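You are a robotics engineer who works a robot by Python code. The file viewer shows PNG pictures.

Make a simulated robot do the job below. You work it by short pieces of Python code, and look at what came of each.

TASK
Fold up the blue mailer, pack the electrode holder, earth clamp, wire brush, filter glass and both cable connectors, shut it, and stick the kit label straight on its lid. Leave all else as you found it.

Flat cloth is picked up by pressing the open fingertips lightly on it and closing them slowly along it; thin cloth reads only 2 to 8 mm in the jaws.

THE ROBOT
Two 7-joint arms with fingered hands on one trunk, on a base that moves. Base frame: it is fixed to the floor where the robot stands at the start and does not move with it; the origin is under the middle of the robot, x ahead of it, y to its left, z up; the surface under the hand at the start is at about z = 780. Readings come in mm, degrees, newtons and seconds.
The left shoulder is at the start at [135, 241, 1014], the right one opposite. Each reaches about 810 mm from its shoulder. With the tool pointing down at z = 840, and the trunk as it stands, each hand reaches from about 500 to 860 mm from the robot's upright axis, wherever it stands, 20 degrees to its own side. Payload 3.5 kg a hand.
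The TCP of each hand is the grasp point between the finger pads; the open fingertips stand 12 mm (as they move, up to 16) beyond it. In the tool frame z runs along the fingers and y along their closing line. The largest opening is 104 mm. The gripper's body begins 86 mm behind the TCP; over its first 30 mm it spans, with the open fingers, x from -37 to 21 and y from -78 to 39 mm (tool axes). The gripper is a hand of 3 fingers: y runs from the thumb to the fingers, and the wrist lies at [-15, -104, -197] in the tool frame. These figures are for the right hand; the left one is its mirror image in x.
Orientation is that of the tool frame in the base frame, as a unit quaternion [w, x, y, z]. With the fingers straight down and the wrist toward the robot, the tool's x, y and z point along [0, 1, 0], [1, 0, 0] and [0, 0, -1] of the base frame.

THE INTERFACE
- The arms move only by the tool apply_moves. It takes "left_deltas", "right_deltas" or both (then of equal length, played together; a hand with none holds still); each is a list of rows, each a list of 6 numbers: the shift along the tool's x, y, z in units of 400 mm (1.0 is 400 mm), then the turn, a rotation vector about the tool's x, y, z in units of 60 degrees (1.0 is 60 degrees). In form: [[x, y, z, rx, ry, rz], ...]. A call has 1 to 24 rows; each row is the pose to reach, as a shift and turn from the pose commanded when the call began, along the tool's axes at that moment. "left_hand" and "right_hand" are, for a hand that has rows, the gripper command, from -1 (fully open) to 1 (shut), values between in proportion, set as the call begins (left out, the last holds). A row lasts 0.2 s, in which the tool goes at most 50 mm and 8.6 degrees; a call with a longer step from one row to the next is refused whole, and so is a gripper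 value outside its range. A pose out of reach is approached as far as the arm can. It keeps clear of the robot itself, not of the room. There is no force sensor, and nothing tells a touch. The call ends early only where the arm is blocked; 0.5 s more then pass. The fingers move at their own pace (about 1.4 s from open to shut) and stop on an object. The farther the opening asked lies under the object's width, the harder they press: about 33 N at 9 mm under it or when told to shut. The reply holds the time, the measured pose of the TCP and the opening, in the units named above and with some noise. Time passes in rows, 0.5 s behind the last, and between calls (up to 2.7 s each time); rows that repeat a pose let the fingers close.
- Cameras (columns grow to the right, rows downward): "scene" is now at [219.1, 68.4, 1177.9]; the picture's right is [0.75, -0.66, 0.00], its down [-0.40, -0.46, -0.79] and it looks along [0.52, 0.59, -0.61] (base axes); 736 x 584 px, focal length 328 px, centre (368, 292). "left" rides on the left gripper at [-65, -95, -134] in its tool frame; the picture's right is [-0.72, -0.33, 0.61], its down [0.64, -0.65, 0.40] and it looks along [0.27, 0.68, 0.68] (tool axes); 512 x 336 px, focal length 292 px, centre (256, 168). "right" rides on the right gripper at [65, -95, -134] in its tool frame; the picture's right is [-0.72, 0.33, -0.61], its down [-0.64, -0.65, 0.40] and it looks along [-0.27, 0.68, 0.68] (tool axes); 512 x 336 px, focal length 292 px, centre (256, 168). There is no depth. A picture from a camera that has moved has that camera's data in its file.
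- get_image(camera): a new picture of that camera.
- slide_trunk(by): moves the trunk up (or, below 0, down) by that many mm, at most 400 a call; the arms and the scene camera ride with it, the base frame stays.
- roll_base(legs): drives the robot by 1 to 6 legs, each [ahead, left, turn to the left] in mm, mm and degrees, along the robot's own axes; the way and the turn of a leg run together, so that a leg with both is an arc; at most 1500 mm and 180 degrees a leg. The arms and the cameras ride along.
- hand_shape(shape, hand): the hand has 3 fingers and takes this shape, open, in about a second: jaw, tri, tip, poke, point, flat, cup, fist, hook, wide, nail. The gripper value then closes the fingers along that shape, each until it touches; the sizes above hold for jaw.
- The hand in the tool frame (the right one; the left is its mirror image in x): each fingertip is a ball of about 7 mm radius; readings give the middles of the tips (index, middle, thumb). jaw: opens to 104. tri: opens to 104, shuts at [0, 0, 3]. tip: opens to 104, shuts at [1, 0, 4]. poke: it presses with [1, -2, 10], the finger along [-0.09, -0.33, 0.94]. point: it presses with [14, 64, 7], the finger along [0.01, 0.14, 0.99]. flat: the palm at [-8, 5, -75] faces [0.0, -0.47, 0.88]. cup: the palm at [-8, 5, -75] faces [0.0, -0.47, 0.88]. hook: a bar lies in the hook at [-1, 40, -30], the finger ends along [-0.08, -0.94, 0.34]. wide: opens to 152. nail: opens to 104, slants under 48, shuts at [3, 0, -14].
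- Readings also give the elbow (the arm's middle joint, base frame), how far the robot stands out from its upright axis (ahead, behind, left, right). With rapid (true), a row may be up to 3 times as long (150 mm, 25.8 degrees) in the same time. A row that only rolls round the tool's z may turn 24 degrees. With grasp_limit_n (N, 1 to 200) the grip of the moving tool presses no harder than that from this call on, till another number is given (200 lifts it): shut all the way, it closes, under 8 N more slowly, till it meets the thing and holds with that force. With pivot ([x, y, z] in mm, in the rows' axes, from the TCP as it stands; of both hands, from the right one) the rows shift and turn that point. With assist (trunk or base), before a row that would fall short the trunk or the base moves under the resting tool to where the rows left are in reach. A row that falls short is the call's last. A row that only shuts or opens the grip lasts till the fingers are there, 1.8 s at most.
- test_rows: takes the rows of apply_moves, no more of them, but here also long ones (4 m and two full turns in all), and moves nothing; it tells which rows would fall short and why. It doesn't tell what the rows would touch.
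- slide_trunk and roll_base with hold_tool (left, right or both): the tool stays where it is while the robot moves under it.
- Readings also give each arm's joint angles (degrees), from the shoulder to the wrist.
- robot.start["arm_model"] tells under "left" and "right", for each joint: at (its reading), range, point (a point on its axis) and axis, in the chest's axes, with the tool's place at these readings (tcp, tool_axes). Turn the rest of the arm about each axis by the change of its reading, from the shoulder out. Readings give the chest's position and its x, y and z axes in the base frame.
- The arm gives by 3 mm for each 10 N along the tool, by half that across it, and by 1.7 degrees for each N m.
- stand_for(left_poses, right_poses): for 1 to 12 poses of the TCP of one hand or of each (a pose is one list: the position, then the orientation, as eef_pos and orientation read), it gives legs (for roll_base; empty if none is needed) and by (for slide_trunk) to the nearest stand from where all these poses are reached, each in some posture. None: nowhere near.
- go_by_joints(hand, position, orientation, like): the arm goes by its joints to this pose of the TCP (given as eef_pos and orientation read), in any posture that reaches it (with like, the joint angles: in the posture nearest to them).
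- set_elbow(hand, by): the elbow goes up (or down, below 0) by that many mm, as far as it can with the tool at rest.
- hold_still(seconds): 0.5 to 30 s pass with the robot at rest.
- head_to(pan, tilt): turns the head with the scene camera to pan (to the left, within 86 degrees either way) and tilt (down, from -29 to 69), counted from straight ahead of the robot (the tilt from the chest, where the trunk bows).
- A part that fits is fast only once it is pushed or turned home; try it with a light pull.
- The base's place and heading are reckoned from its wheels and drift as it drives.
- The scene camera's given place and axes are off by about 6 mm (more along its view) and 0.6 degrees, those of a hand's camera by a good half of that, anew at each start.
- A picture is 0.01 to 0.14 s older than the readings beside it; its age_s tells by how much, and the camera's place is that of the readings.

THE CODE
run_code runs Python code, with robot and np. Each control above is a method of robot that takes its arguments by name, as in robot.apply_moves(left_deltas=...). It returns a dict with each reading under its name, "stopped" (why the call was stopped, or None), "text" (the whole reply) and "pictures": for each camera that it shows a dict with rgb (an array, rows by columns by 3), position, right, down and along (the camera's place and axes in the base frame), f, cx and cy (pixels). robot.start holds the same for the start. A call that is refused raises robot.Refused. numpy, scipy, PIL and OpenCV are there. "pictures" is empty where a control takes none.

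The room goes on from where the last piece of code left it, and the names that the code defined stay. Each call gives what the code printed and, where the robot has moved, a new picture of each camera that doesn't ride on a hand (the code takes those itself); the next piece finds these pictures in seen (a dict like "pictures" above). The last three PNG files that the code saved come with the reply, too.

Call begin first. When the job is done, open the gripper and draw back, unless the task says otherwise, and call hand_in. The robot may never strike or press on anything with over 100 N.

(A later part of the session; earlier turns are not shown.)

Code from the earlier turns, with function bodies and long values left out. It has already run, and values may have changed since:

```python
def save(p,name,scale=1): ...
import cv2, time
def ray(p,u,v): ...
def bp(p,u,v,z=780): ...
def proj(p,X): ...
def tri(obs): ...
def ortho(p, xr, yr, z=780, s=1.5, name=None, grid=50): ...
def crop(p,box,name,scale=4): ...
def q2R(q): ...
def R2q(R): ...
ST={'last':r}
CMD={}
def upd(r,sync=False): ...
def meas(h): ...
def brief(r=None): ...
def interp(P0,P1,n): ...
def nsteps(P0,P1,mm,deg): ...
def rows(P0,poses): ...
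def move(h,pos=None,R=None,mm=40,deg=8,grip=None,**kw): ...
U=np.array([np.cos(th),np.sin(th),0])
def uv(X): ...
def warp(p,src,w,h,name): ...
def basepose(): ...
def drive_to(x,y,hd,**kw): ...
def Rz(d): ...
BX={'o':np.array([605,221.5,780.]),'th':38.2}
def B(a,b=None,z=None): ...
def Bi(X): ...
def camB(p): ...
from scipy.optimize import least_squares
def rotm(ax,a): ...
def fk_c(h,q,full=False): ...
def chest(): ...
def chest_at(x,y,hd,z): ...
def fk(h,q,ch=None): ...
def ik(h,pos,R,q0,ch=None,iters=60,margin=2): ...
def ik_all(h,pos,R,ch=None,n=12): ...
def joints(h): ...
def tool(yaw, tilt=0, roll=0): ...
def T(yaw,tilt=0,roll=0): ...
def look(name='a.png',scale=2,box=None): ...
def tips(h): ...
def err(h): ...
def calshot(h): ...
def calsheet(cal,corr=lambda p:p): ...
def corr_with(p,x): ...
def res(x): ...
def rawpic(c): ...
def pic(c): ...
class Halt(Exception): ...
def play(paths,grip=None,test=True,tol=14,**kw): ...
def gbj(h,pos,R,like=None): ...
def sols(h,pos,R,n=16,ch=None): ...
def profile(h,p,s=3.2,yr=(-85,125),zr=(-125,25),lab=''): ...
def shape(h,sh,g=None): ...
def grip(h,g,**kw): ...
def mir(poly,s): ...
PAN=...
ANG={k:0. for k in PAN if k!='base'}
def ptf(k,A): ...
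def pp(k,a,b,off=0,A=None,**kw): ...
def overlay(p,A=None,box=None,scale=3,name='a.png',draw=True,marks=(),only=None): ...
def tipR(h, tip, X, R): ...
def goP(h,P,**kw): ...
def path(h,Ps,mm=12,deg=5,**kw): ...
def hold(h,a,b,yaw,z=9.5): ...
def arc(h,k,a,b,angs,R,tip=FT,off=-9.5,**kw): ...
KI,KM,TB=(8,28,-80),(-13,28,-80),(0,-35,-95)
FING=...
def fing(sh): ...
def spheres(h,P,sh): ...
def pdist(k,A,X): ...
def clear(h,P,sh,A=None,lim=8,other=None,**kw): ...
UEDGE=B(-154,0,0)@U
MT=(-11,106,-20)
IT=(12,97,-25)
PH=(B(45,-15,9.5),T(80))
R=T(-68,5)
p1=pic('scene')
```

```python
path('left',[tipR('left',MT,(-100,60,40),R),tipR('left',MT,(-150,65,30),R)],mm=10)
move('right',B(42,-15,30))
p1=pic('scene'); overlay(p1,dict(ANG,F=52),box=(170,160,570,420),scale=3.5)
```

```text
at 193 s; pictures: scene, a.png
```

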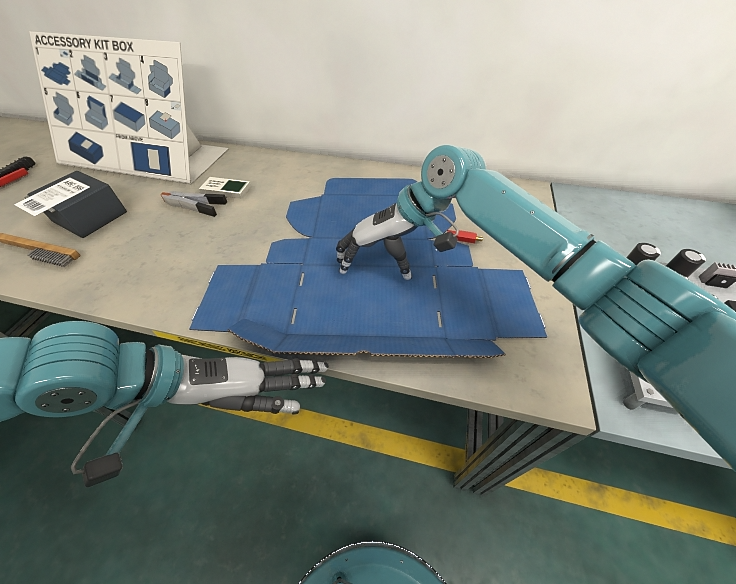

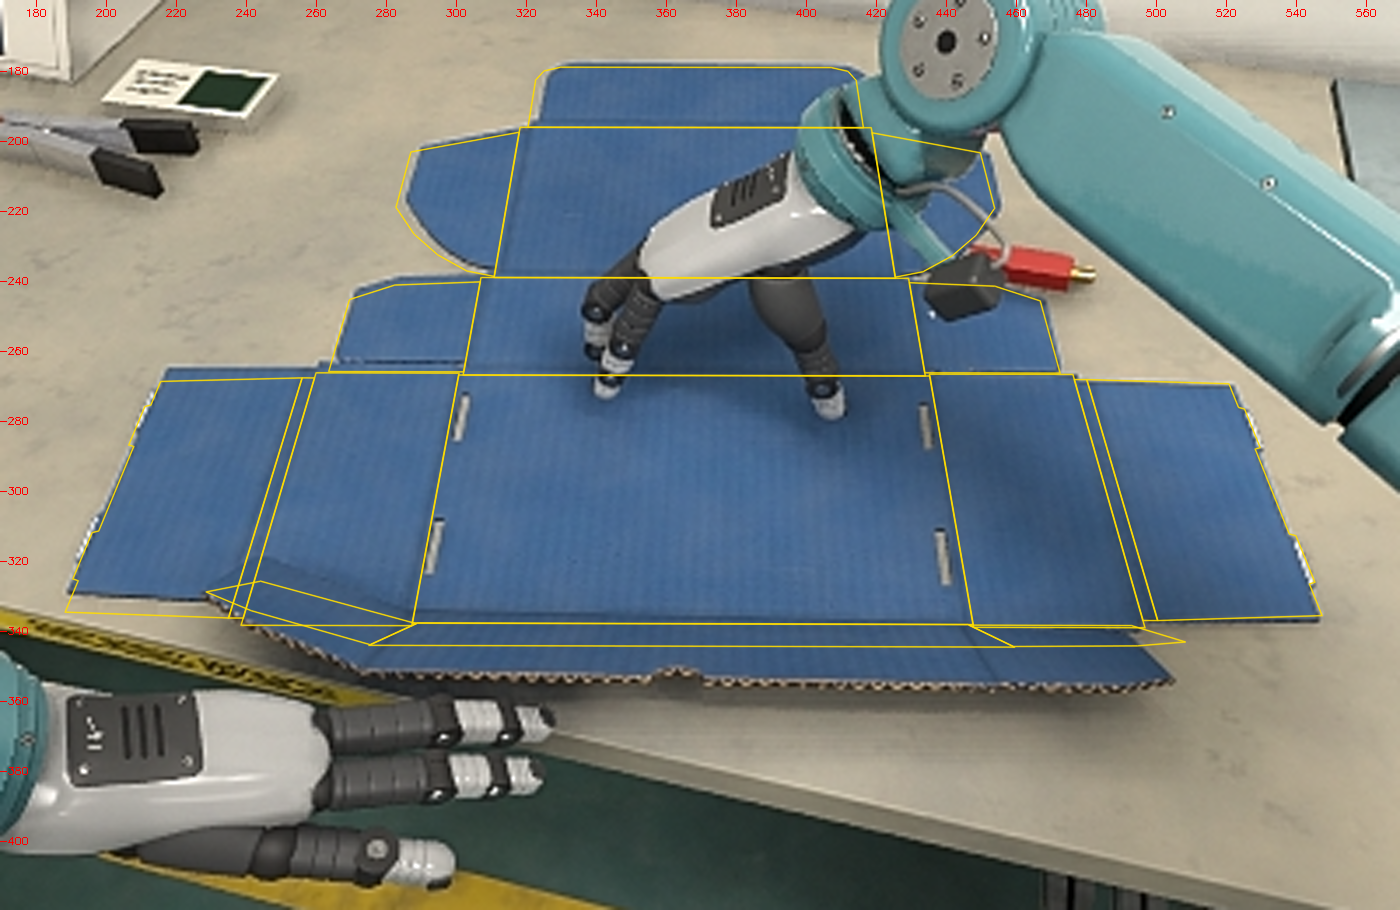

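```python
from scipy.optimize import minimize
def classes(p):
    im=p['rgb'].astype(float); R_,G_,B_=im[...,0],im[...,1],im[...,2]
    box=(B_>R_*1.35+5)&(B_>G_*1.18)
    tab=((R_>B_*1.08)&(R_>90)&(R_<B_*1.5)&(G_>R_*0.88))|((G_>R_*1.2)&(G_>B_*1.04)&(G_<100))
    return box,tab
def render(p,A,ss=2):
    q=camB(p);H,W=p['rgb'].shape[:2]; m=np.zeros((H*ss,W*ss),np.uint8)
    for k in PAN:
        R,t=ptf(k,A); P=np.c_[np.array(PAN[k][3]),np.zeros(len(PAN[k][3]))]@R.T+t
        if ((P-q['position'])@q['along']).min()<10: continue
        cv2.fillPoly(m,[(((proj(q,P)+0.5)*ss-0.5)*16).astype(np.int32)],255,cv2.LINE_AA,4)
    return cv2.resize(m,(W,H),interpolation=cv2.INTER_AREA)/255.
def fitsil(p,keys=(),A=None,pose=True,apply=True):
    A=dict(A or ANG); box,tab=classes(p); ks=(['da','db','th'] if pose else [])+list(keys)
    m0=render(p,A)>0.5; near=cv2.dilate(m0.astype(np.uint8),np.ones((61,61),np.uint8))>0
    box=box&near;tab=tab&near
    sc=np.array([0.3 if k=='th' else 1 if k in('da','db','dz') else 1.5 for k in ks]); x0=np.array([A.get(k,0.) for k in ks])
    def cost(x):
        m=render(p,dict(A,**dict(zip(ks,x0+x*sc)))); return (1-m[box]).sum()+m[tab].sum()+0.01*(x@x)
    x=np.zeros(len(ks));c=cost(x)
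    for st in(8,4,2,1,0.5,0.25):
        for it in range(8):
            imp=False
            for i in range(len(ks)):
                for s in(1,-1):
                    while True:
                        y=x.copy();y[i]+=s*st;cy=cost(y)
                        if cy<c-1e-6: x,c,imp=y,cy,True
                        else: break
            if not imp: break
    out=dict(zip(ks,np.round(x0+x*sc,1).tolist())); print(out,round(c))
    if apply: setpose(out)
    return out
def setpose(out):
    out=dict(out); BX['o']=B(out.pop('da',0),out.pop('db',0),0); BX['th']+=out.pop('th',0); ANG.update(out)
def fitpts(pts,keys,A=None,apply=False):
    # pts: (pic,panel,a,b,u,v)
    A=dict(A or ANG); x0=np.array([A.get(k,0.) for k in keys])
    def res(x):
        A2=dict(A,**dict(zip(keys,x))); return np.r_[np.concatenate([proj(camB(p),pp(k,a,b,A=A2))-[u,v] for p,k,a,b,u,v in pts]),(x-x0)*0.003]
    s=least_squares(res,x0); out=dict(zip(keys,np.round(s.x,1).tolist())); print(out,s.fun[:2*len(pts)])
    if apply: setpose(out)
    return out
t0=time.time(); ANG['F']=42; fitsil(p1,['F','eFL','eFR']); print(time.time()-t0)
overlay(p1,box=(170,160,570,420),scale=3.5)
```

```text
{'da': 3.8, 'db': 0.2, 'th': -1.3, 'F': 40.9, 'eFL': 19.5, 'eFR': -1.9} 75
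0.6716654300689697
at 193 s; pictures: a.png
```

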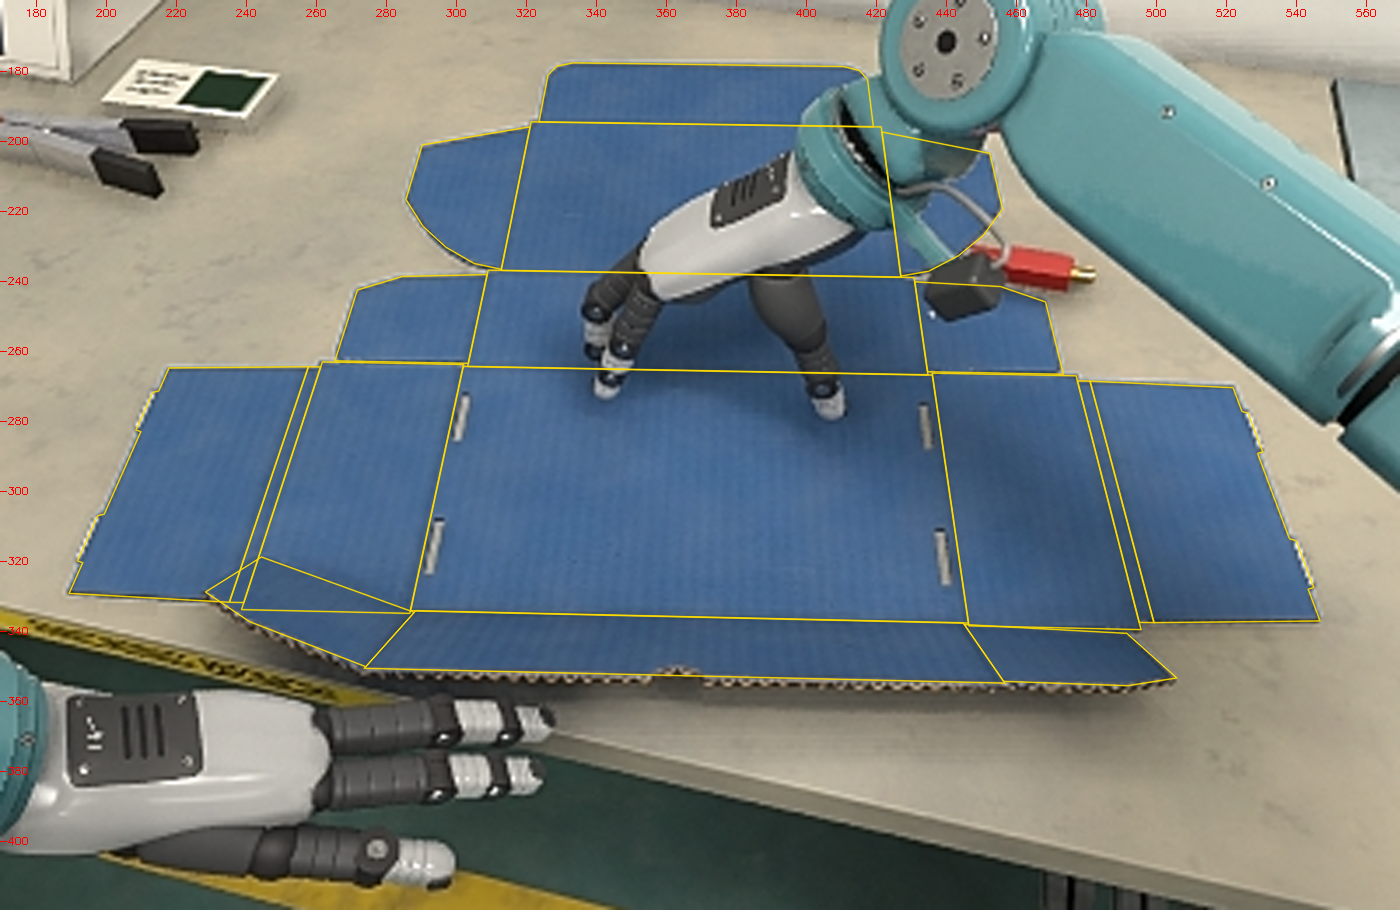

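```python
ANG['eFR']=0
PH=(B(4,-5,7),T(88))
R=T(-66,0)
print(clear('right',PH,-1,F=138))
for x in (40,90,120,138):
    P=arc('left','F',-143,30,[x],R,tip=MT,off=-10.5)[0]; print(x,clear('left',P,'flat',F=x,other=(PH,-1)))
move('right',B(4,-5,30),T(88)); move('right',B(4,-5,18)); goP('right',PH,mm=5); print(err('right'))
path('left',arc('left','F',-143,30,[30,45,60,75,90,105,118],R,tip=MT,off=-10.5))
print(err('left'),err('right'))
p1=pic('scene'); overlay(p1,dict(ANG,F=118),box=(170,160,570,420),scale=3.5)
```

```text
base:midT:-8 table:midT:-4
40 F:midM:-7
90 F:midT:2
120 F:midT:2
138 F:midT:3 other:midT-idxP:26
(array([2.2, 1.3, 6.3]), array([ 0.9, -0.3,  0.2]))
(array([-1.3, -1.8,  1.3]), array([ 0.1, -0.1, -0.9])) (array([1.2, 2.8, 5.2]), array([ 1. , -0.5, -0.3]))
at 203 s; pictures: scene, a.png
```

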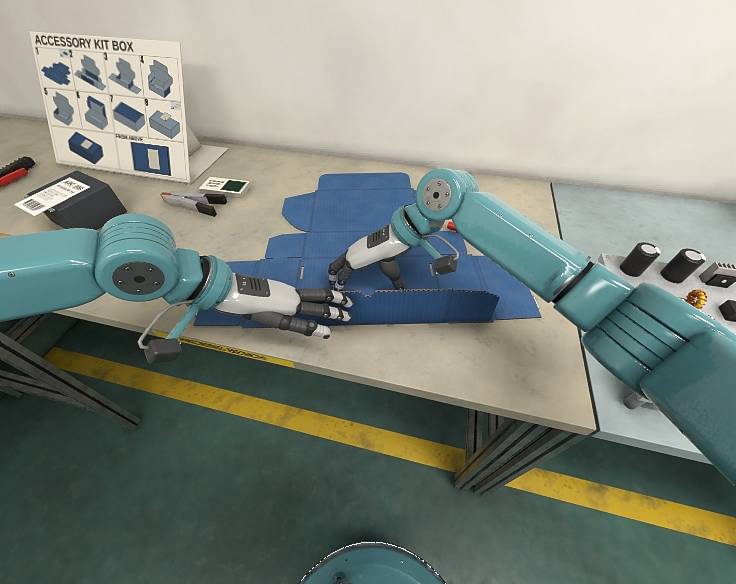

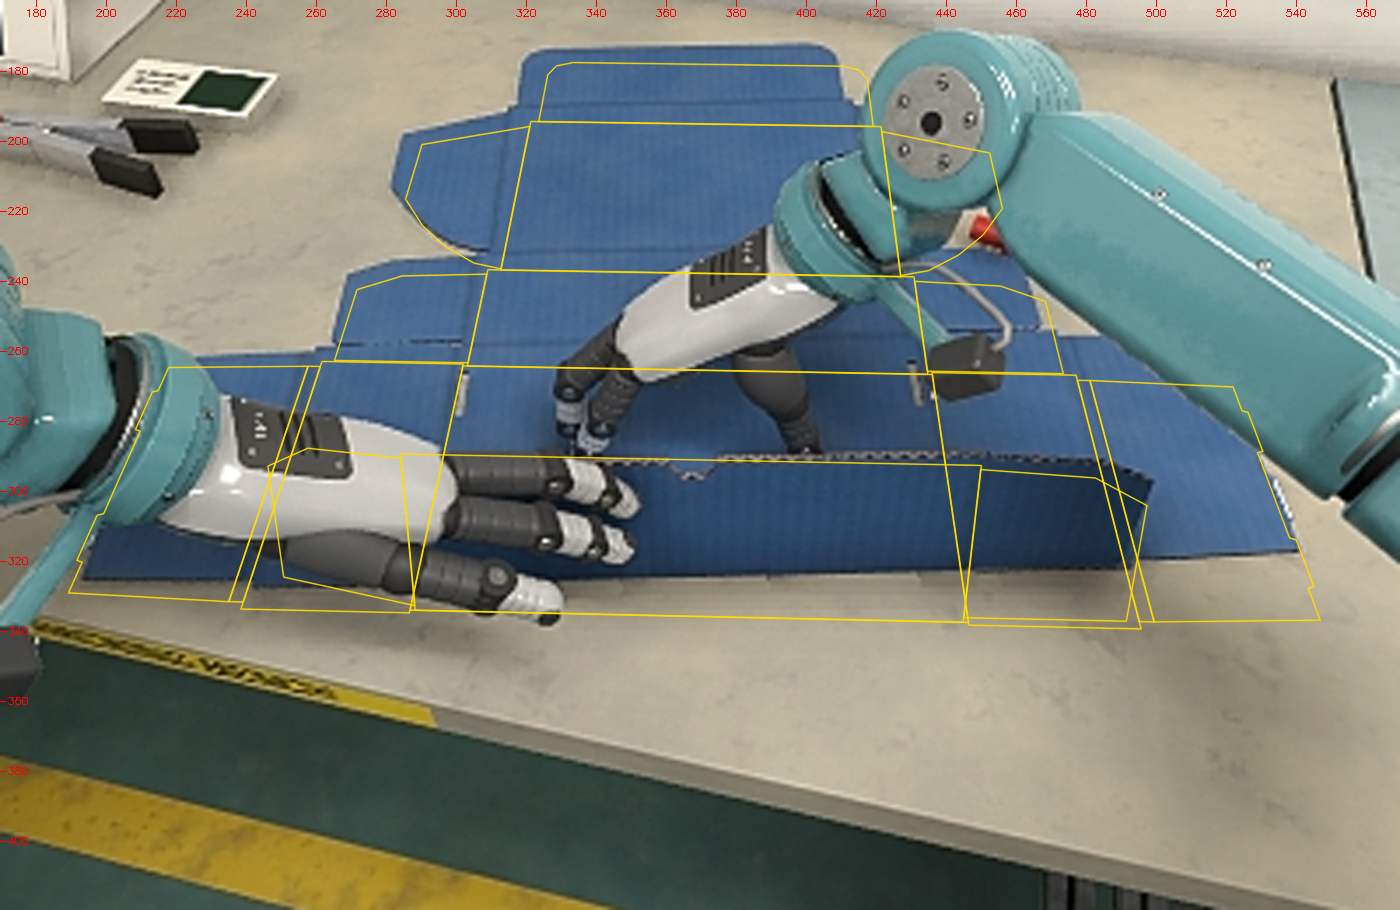

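```python
o=fitsil(p1,[],A=dict(ANG,F=100),apply=True)
o=fitpts([(p1,'F',-162,-130.5,450,289),(p1,'F',-162,-10,375,291)],['F'],A=dict(ANG,F=100),apply=True)
overlay(p1,box=(170,160,570,420),scale=3.5)
print(tips('left'),tips('right'), ST['last']['right_fingertips'],ST['last']['left_fingertips'])
```

```text
{'da': 24.0, 'db': 0.5, 'th': 3.0} 188
{'F': 94.7} [ 3.  -0.2 -0.  -0.6]
[[-110.7   33.2   66.8]
 [ -87.1   29.7   62. ]
 [-152.5   59.7   89.8]] [[-18.8  57.4   9.8]
 [ -2.6  56.5  10. ]
 [-25.5 -61.2   8.9]] [[5.3, 58.8, 3.4], [-10.9, 59.4, 3.4], [1.1, -59.9, 2.2]] [[-10.4, 96.2, -23.9], [10.6, 107.6, -19.0], [-40.5, 57.0, -47.0]]
at 203 s; pictures: a.png
```

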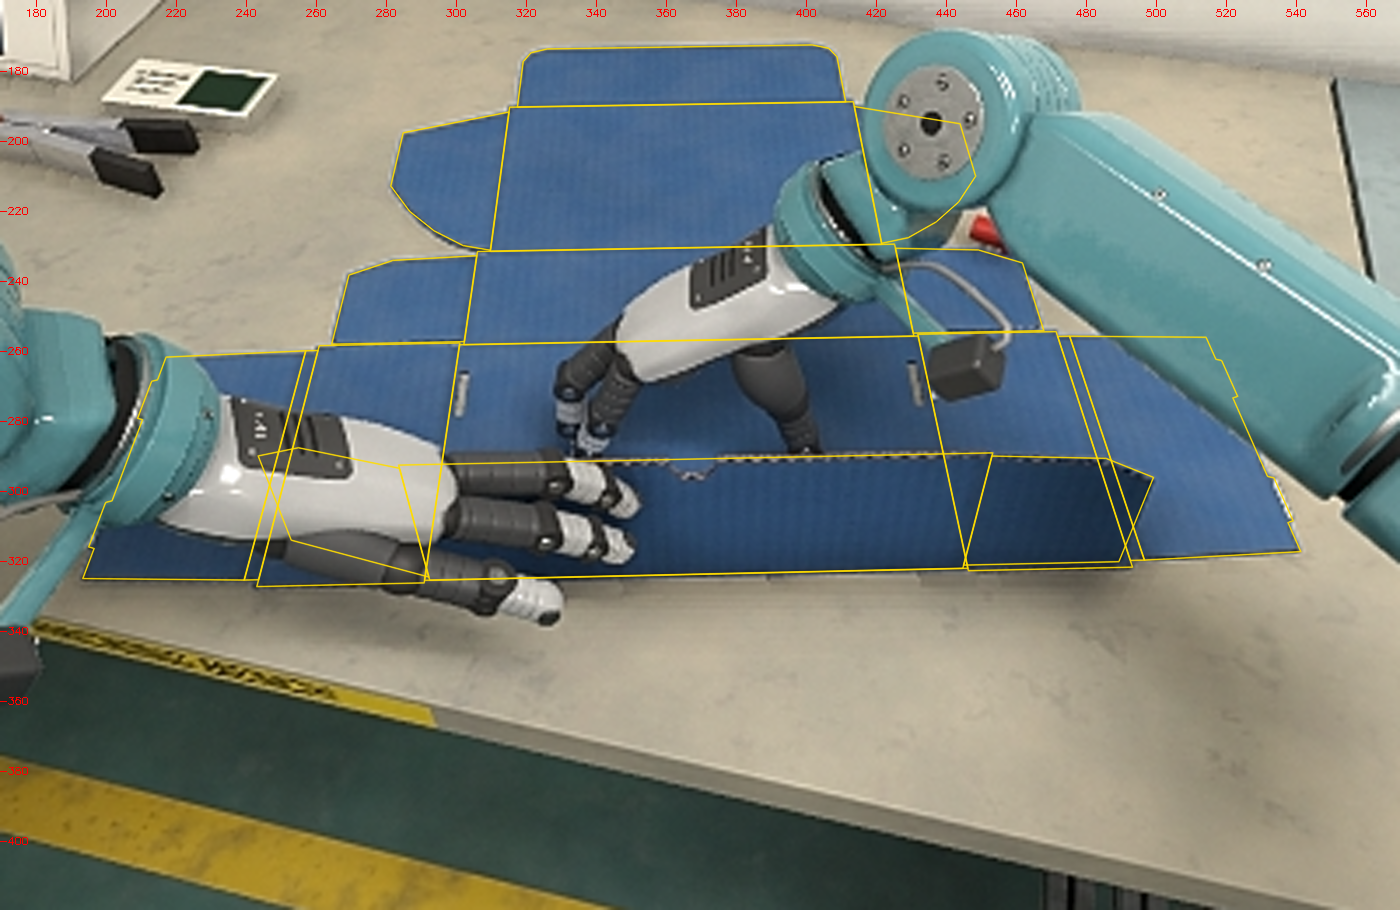

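```python
upd(robot.hold_still(seconds=3)); p1=pic('scene'); fitsil(p1,[])
print('wall gap',1150-max(B(pp('tuck',397,117))@U,B(pp('tuck',397,-117))@U))
c=Bi(CMD['right'][0]); 
move('right',B(c[0],c[1],2),mm=3); print(err('right'),ST['last']['right_fingertips'])
R=CMD['left'][1]
Ps=[tipR('left',MT,pp('F',-81.5-r_,30,-10.5,F=x),R) for x,r_ in[(100,59),(105,57),(112,55)]]
print(clear('left',Ps[-1],'flat',F=112,other=(CMD['right'],-1)),clear('right',CMD['right'],-1,F=112))
path('left',Ps,mm=6)
print(err('left'),err('right'))
p1=pic('scene'); fitsil(p1,[],A=dict(ANG,F=112)); overlay(p1,dict(ANG,F=112),box=(170,160,570,420),scale=3.5)
```

```text
{'da': 0.0, 'db': 0.2, 'th': 0.1} 188
wall gap 75.37404509450175
(array([ 1.2,  1.5, 10.3]), array([ 1.5, -0.9, -0.3])) [[5.3, 58.8, 3.4], [-10.9, 59.4, 3.4], [-0.1, -59.6, 1.1]]
F:midT:2 other:midT-idxP:30 base:midT:-7 table:thT:-8
(array([-2.2, -0.7,  2.7]), array([-0.7, -0.7, -1.5])) (array([ 1.7,  1.3, 12.4]), array([ 1.8, -0.9, -0.3]))
{'da': 2.8, 'db': 0.2, 'th': 0.3} 191
at 210 s; pictures: scene, a.png
```

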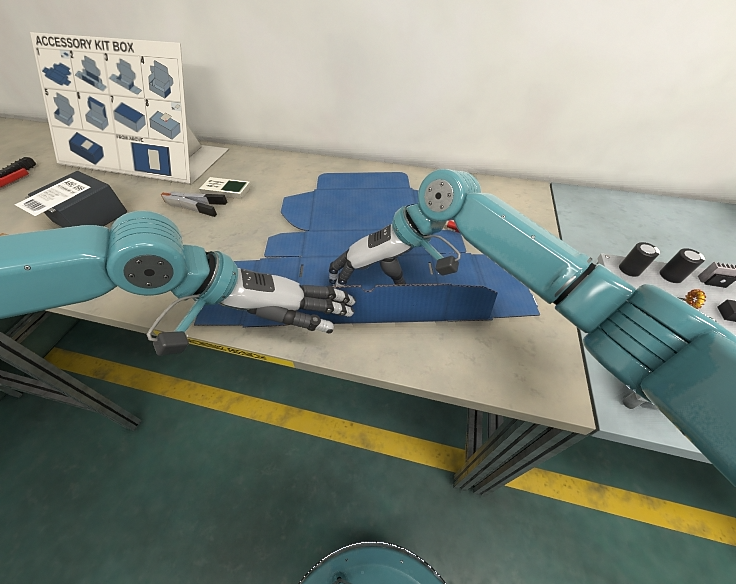

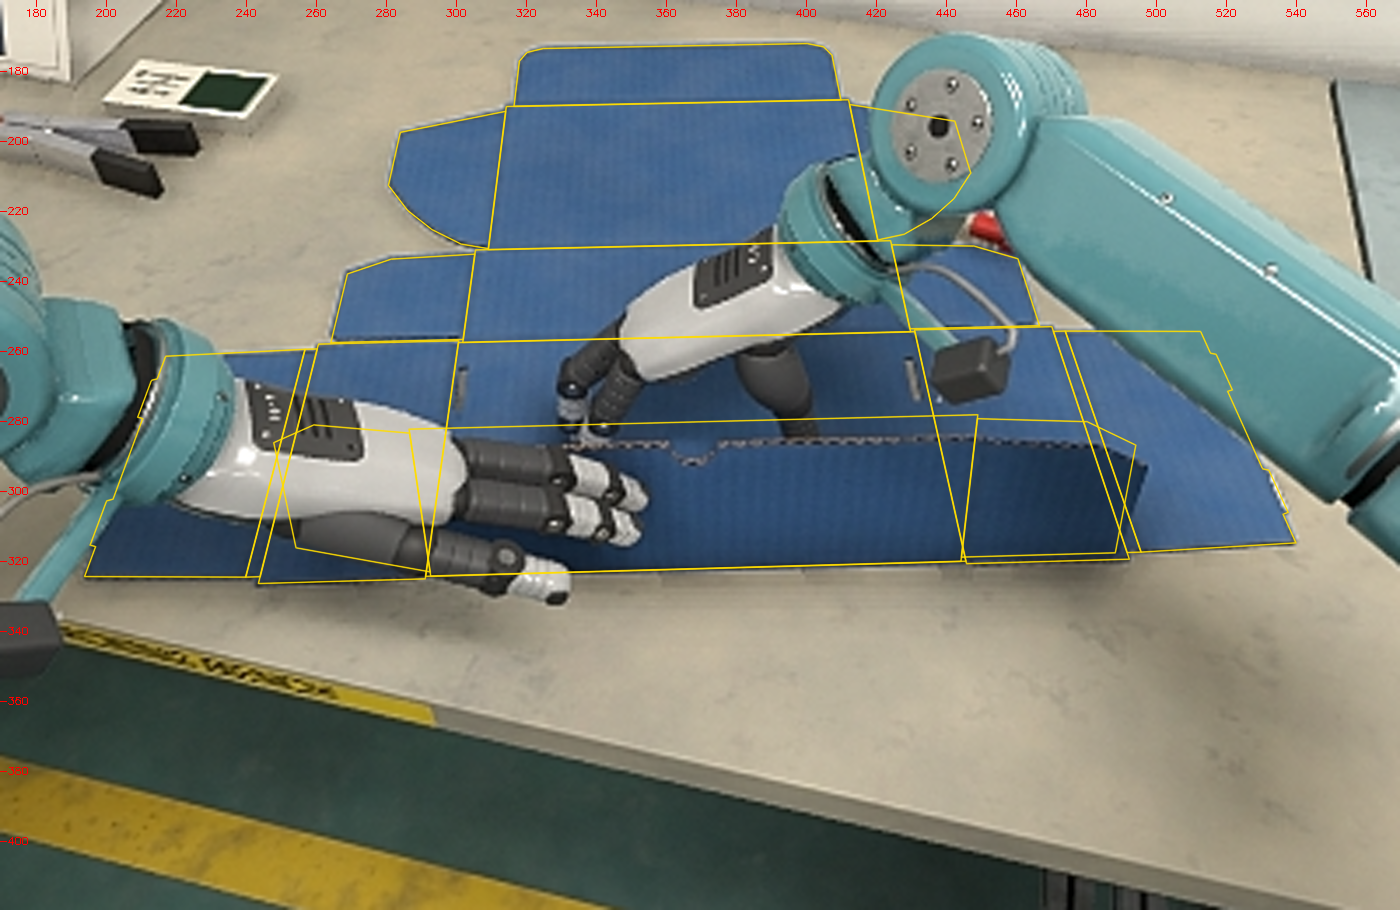

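```python
save(pic('right'),'b.png',2); save(pic('left'),'c.png',2)
path('left',[tipR('left',MT,(-100,35,62),R),tipR('left',MT,(-160,50,45),R)],mm=10)
c=Bi(CMD['right'][0]); move('right',B(c[0],c[1],8),mm=3)
p1=pic('scene'); ANG['F']=62; fitsil(p1,['F','eFL','eFR']); overlay(p1,box=(170,160,570,420),scale=3.5)
```

```text
{'da': 0.0, 'db': 0.0, 'th': 0.2, 'F': 62.0, 'eFL': 19.5, 'eFR': -0.4} 370
at 219 s; pictures: scene, b.png, c.png, a.png
```

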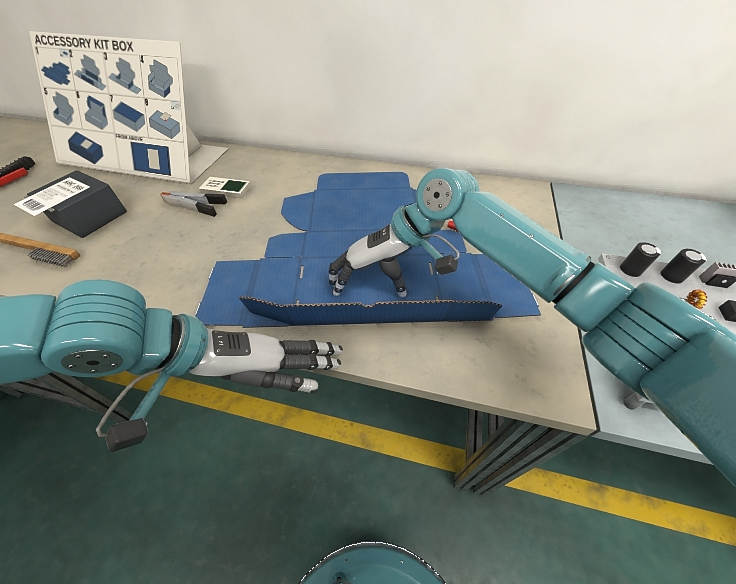

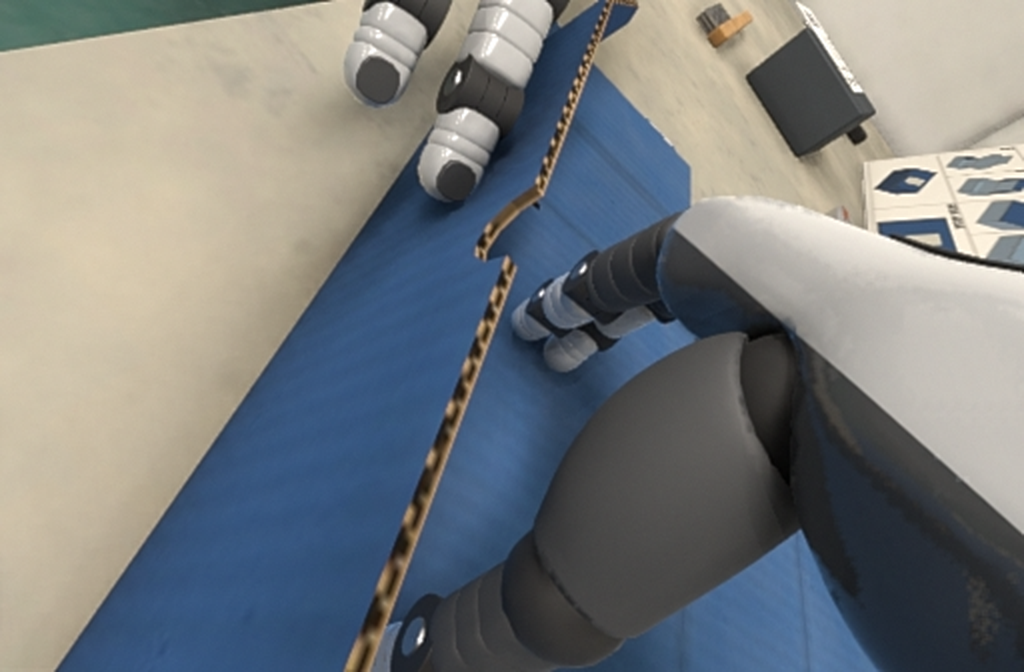

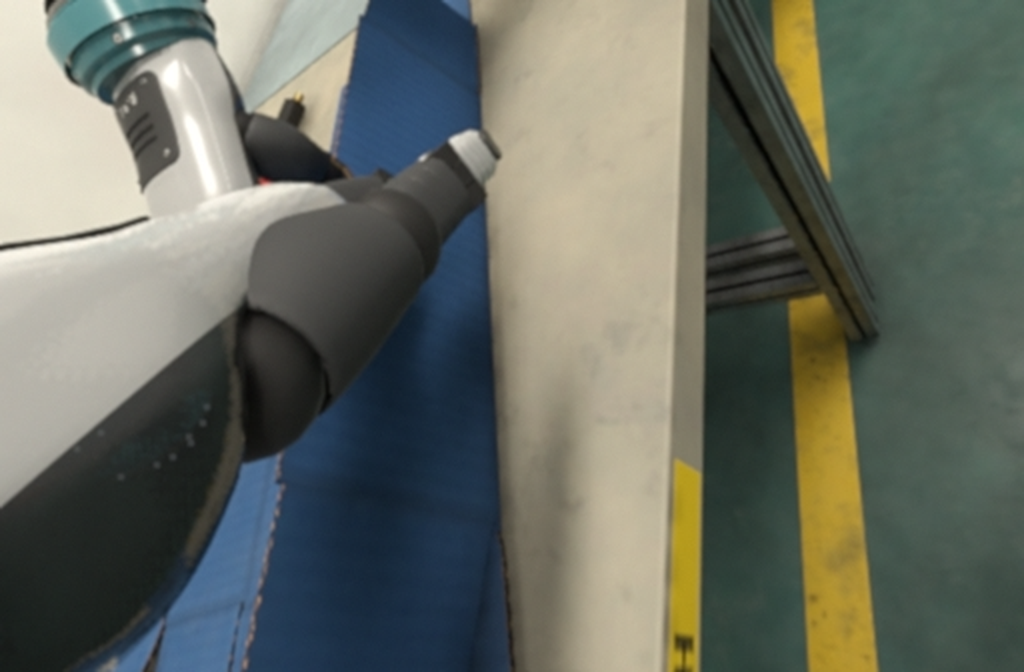

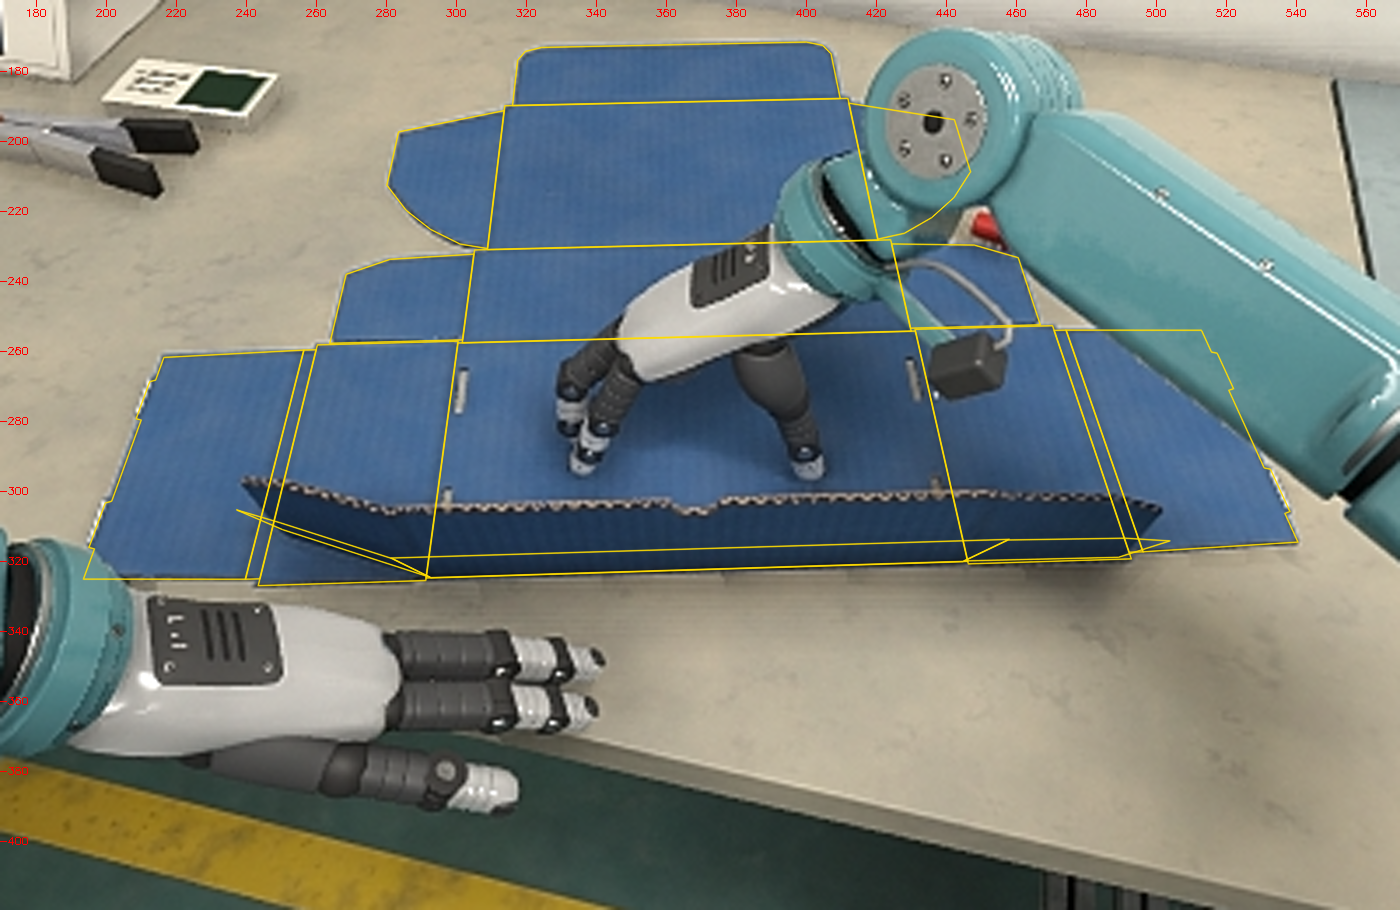

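```python
o=fitpts([(p1,'F',-162,-130.5,456,300),(p1,'F',-162,130.5,281,305),(p1,'eFL',-144,207,239,296),(p1,'eFR',-144,-207,501,304)],['F','eFL','eFR'],A=dict(ANG,F=80),apply=True)
upd(robot.hold_still(seconds=15)); p1=pic('scene')
overlay(p1,box=(220,260,520,350),scale=5,only=['F','eFL','eFR'])
```

```text
{'F': 77.0, 'eFL': 19.5, 'eFR': -0.5} [-0.  -0.   0.8  0.1  0.5  0.3  0.9 -0.2]
at 237 s; pictures: scene, a.png
```

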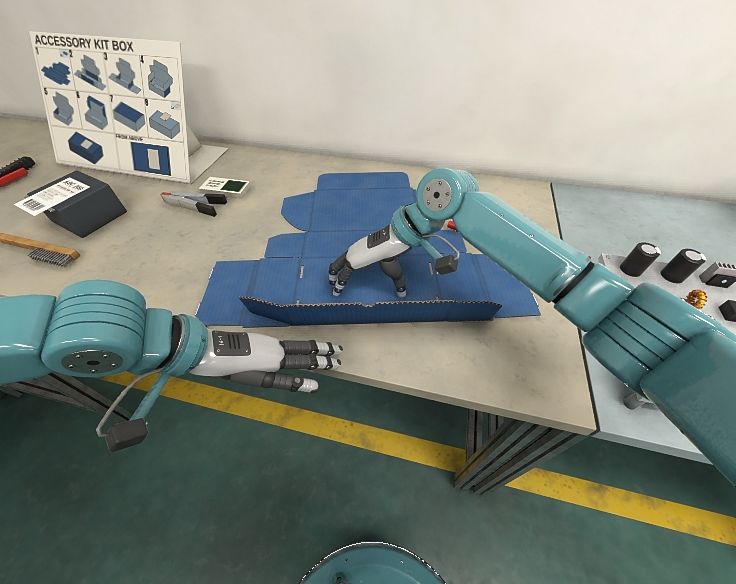

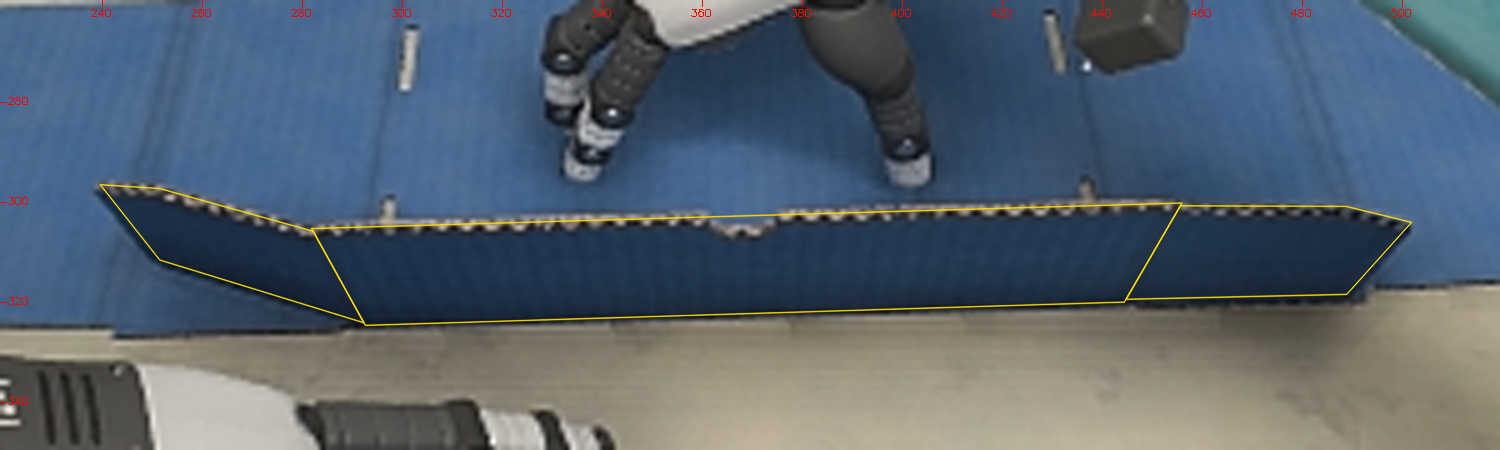

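```python
R=T(-90,-25)
Ps=arc('left','eFL',-128,188,[35,20,10,0,-10,-22],R,tip=IT,off=8)
for x,P in zip([20,20,10,0,-10,-22],Ps): print(x,clear('left',P,'flat',eFL=x,other=(CMD['right'],-1)))
up=(Ps[0][0]+[0,0,70],R)
print(clear('left',up,'flat',other=(CMD['right'],-1)))
path('left',[tipR('left',MT,(-150,150,130),T(-75,-5)),up],mm=30,deg=8)
path('left',Ps,mm=8)
p2=pic('scene'); overlay(p2,dict(ANG,eFL=-22),box=(170,230,470,380),scale=4,only=['F','eFL','eFR'],name='b.png')
path('left',[Ps[2],(Ps[1][0]+[0,0,80],R)],mm=15)
p1=pic('scene'); overlay(p1,dict(ANG,eFL=0),box=(220,260,520,350),scale=5,only=['F','eFL','eFR'])
```

```text
20 
20 eFL:idxM:-0
10 eFL:idxT:0
0 eFL:idxT:0
-10 eFL:idxT:-0
-22 eFL:idxT:0
at 252 s; pictures: scene, b.png, a.png
```

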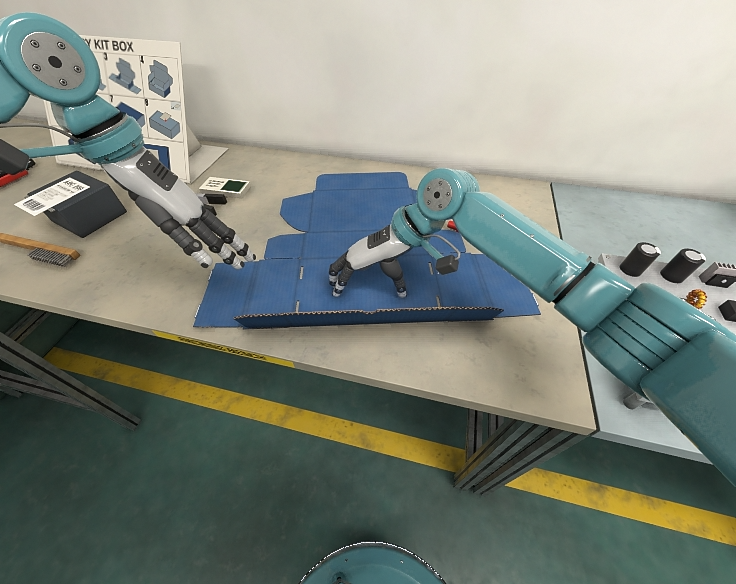

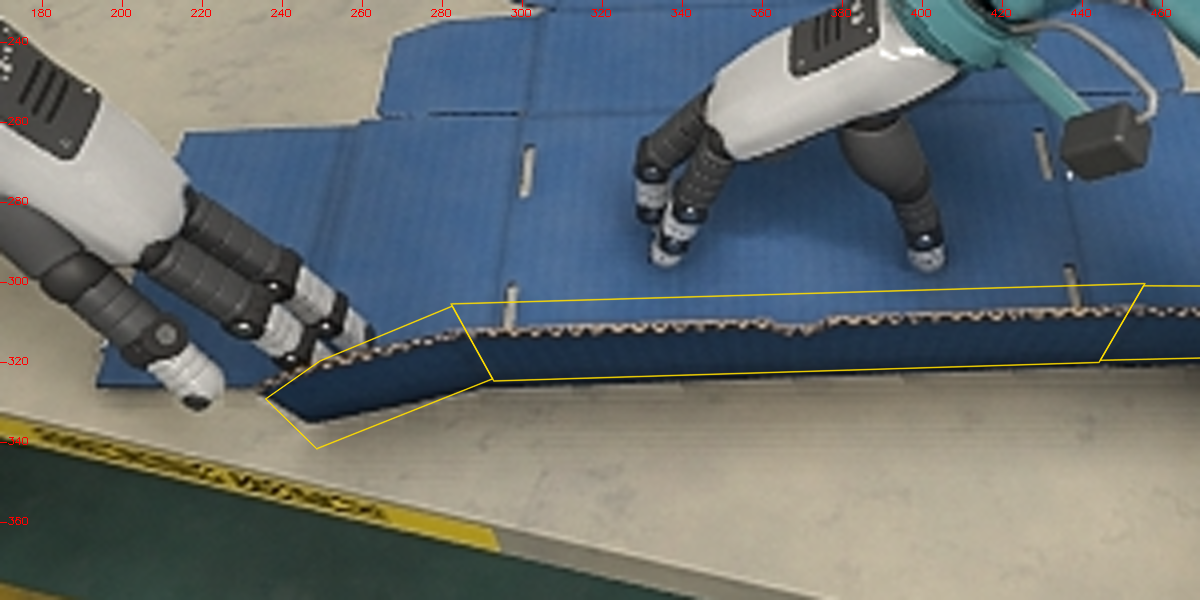

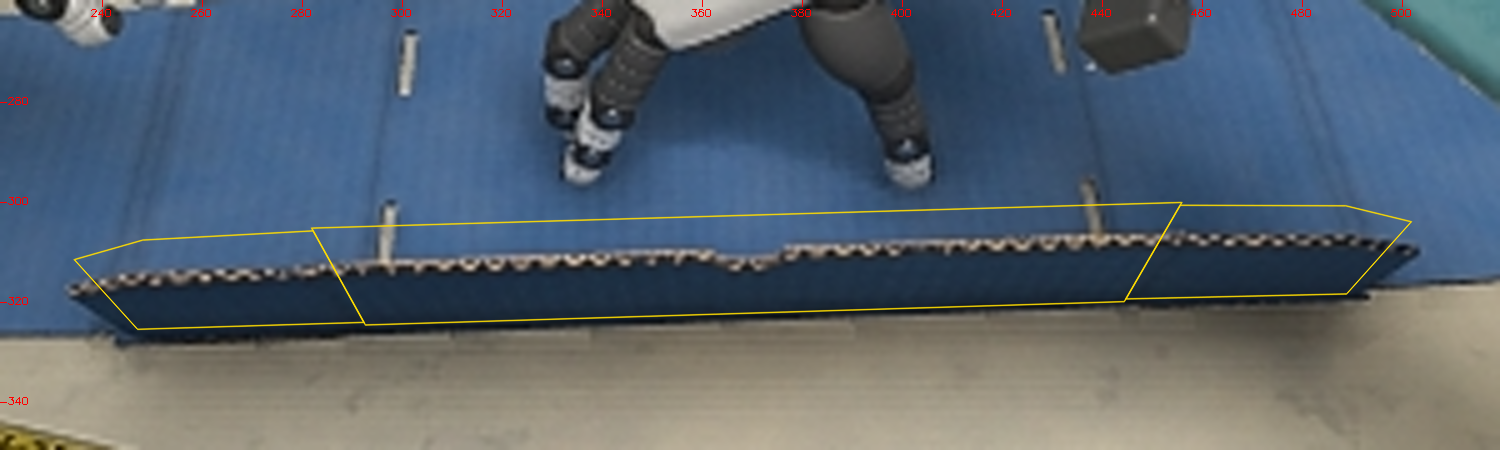

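```python
ANG.update(F=69,eFL=0,eFR=0); fitsil(p1,[])
c=Bi(CMD['right'][0]); move('right',B(c[0],c[1],30)); move('right',B(2,-5,30),T(88)); move('right',B(2,-5,18)); move('right',B(2,-5,4),mm=5); print(err('right'))
R=T(-66,0)
path('left',[tipR('left',MT,(-140,150,130),R),tipR('left',MT,(-140,20,100),R),tipR('left',MT,pp('F',-145,10,-25,F=69),R)],mm=30,deg=8)
for x,r_ in [(75,66),(85,65),(95,64),(105,63),(115,62)]:
    path('left',[tipR('left',MT,pp('F',-81.5-r_,10,-10.5,F=x),R)],mm=6)
    p1=pic('scene'); o=fitsil(p1,[],A=dict(ANG,F=x),apply=False); print(x,err('left'),err('right'))
    if abs(o['da'])>4: break
overlay(p1,dict(ANG,F=x),box=(170,160,570,420),scale=3.5)
```

```text
{'da': -1.8, 'db': -0.5, 'th': 0.4} 219
(array([0.9, 1.9, 8. ]), array([ 1. , -0.5, -0.3]))
{'da': 0.0, 'db': 0.5, 'th': 0.0} 177
75 (array([0.6, 0.3, 0.2]), array([-0.1, -0.1,  0.1])) (array([1. , 2.1, 8.4]), array([ 1. , -0.5, -0. ]))
{'da': 0.0, 'db': 0.5, 'th': 0.0} 145
85 (array([-0.9,  0.1,  0.6]), array([-0.1, -0.1, -0. ])) (array([0.9, 2.3, 8.4]), array([ 1.1, -0.6, -0. ]))
{'da': 0.0, 'db': 0.8, 'th': 0.0} 126
95 (array([-2.6,  0.4,  0.5]), array([ 0. ,  0. , -0.4])) (array([0.9, 2.3, 8.4]), array([ 1.1, -0.6, -0. ]))
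{'da': 0.0, 'db': 0.8, 'th': 0.0} 123
105 (array([-1.6, -0.5, -0.1]), array([-0.1,  0.1, -0.4])) (array([0.3, 1.7, 9.5]), array([ 1.5, -0.6, -0.2]))
{'da': 0.0, 'db': 1.2, 'th': 0.0} 118
115 (array([-0.4, -1.3,  1.8]), array([-0.3, -0.2, -0.5])) (array([2. , 0.9, 9.4]), array([ 1.2, -0.5, -0.3]))
at 275 s; pictures: scene, a.png
```

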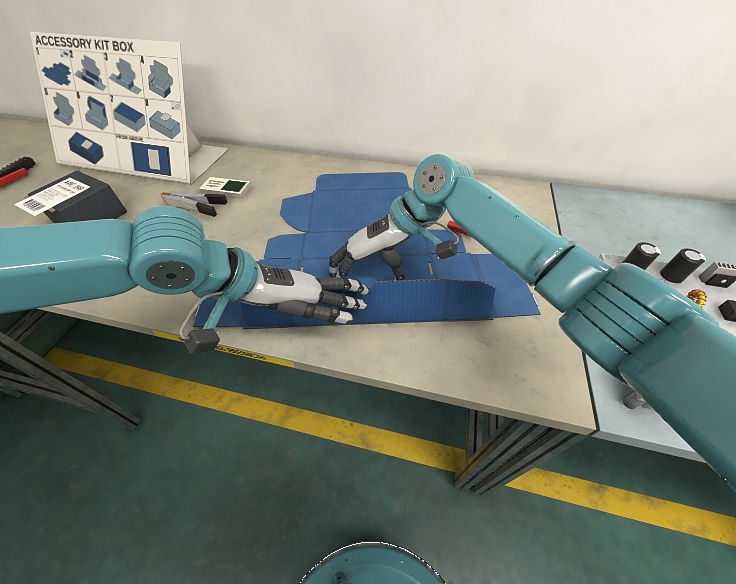

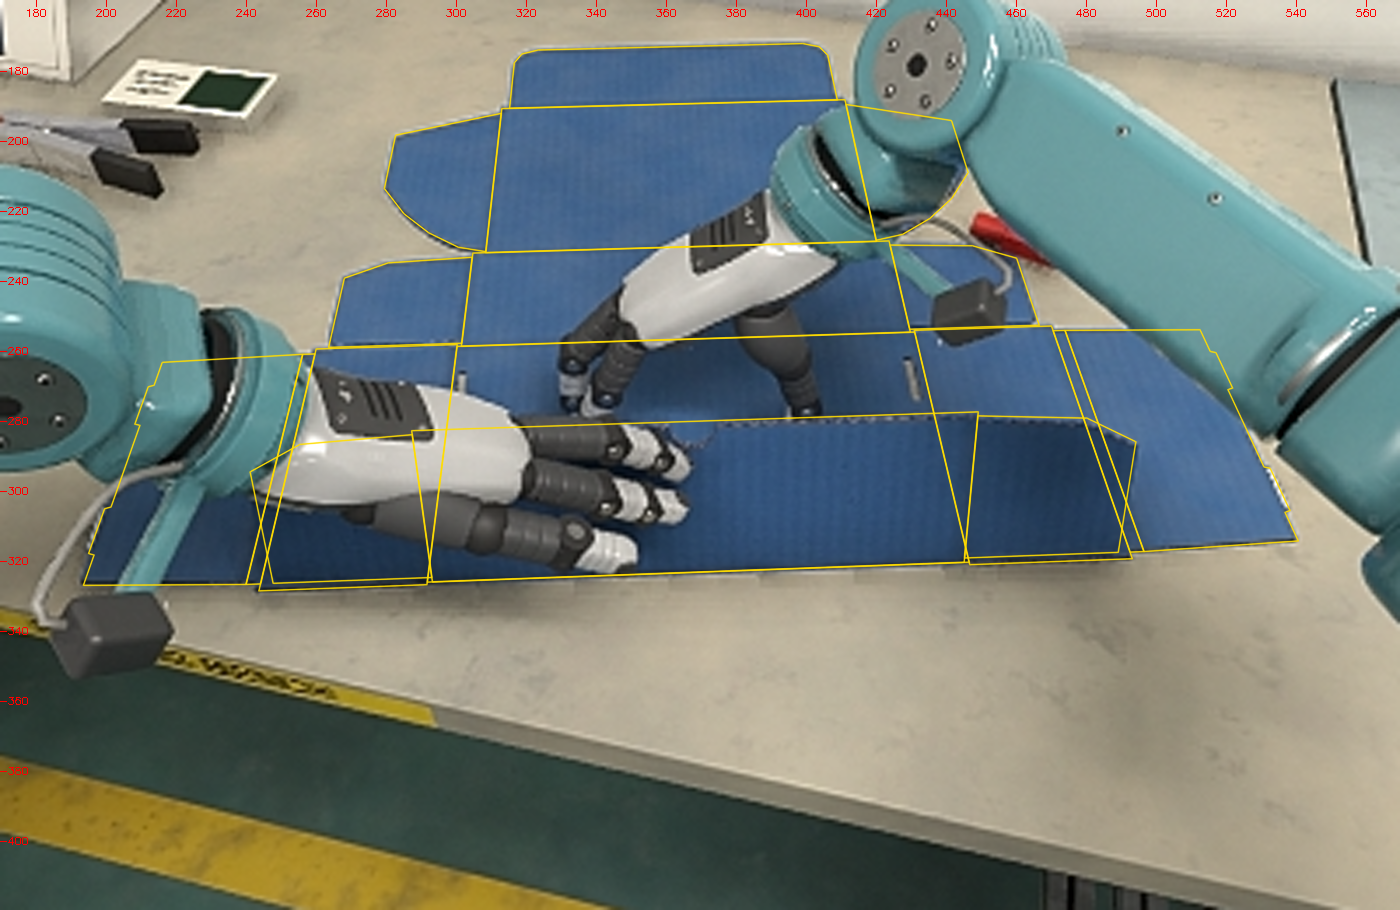

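```python
for x,r_ in [(121,62),(127,62),(132,62)]:
    path('left',[tipR('left',MT,pp('F',-81.5-r_,10,-10.5,F=x),R)],mm=6)
    p1=pic('scene'); o=fitsil(p1,[],A=dict(ANG,F=x),apply=False); print(x,err('left'),err('right'),ST['last']['left_fingertips'])
    if abs(o['da'])>4 or np.linalg.norm(err('left')[0])>5: break
overlay(p1,dict(ANG,F=x),box=(220,240,520,350),scale=5,only=['F','eFL','eFR'],name='b.png')
path('left',[tipR('left',MT,pp('F',-81.5-62,10,-10.5,F=y),R) for y in (115,100,85)]+[tipR('left',MT,(-135,20,60),R)],mm=10)
p1=pic('scene'); overlay(p1,dict(ANG,F=90),box=(220,240,520,350),scale=5,only=['F','eFL','eFR'])
```

```text
{'da': 0.0, 'db': 0.8, 'th': 0.0} 110
121 (array([ 1.4, -2.1,  2.8]), array([-1. , -0.7, -0.3])) (array([2. , 1.6, 9.5]), array([ 0.9, -0.5, -0.3])) [[-10.7, 94.8, -22.1], [10.6, 106.2, -20.2], [-40.5, 57.0, -47.0]]
{'da': 0.0, 'db': 0.8, 'th': 0.0} 135
127 (array([-0.1, -1.3,  2.9]), array([-1. , -0.8, -0.3])) (array([-0.2,  0.2,  9.6]), array([ 1.1, -0.7, -0.2])) [[-10.7, 94.8, -22.1], [10.6, 106.2, -20.2], [-40.5, 57.0, -47.0]]
{'da': 0.0, 'db': 0.8, 'th': 0.0} 133
132 (array([ 0.2, -2.7,  3.9]), array([-1. , -0.7, -0.4])) (array([-0.1,  0.4,  9.5]), array([ 1.1, -0.7, -0.3])) [[-10.7, 94.8, -22.1], [9.6, 106.0, -19.0], [-40.5, 57.0, -47.0]]
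at 287 s; pictures: scene, b.png, a.png
```

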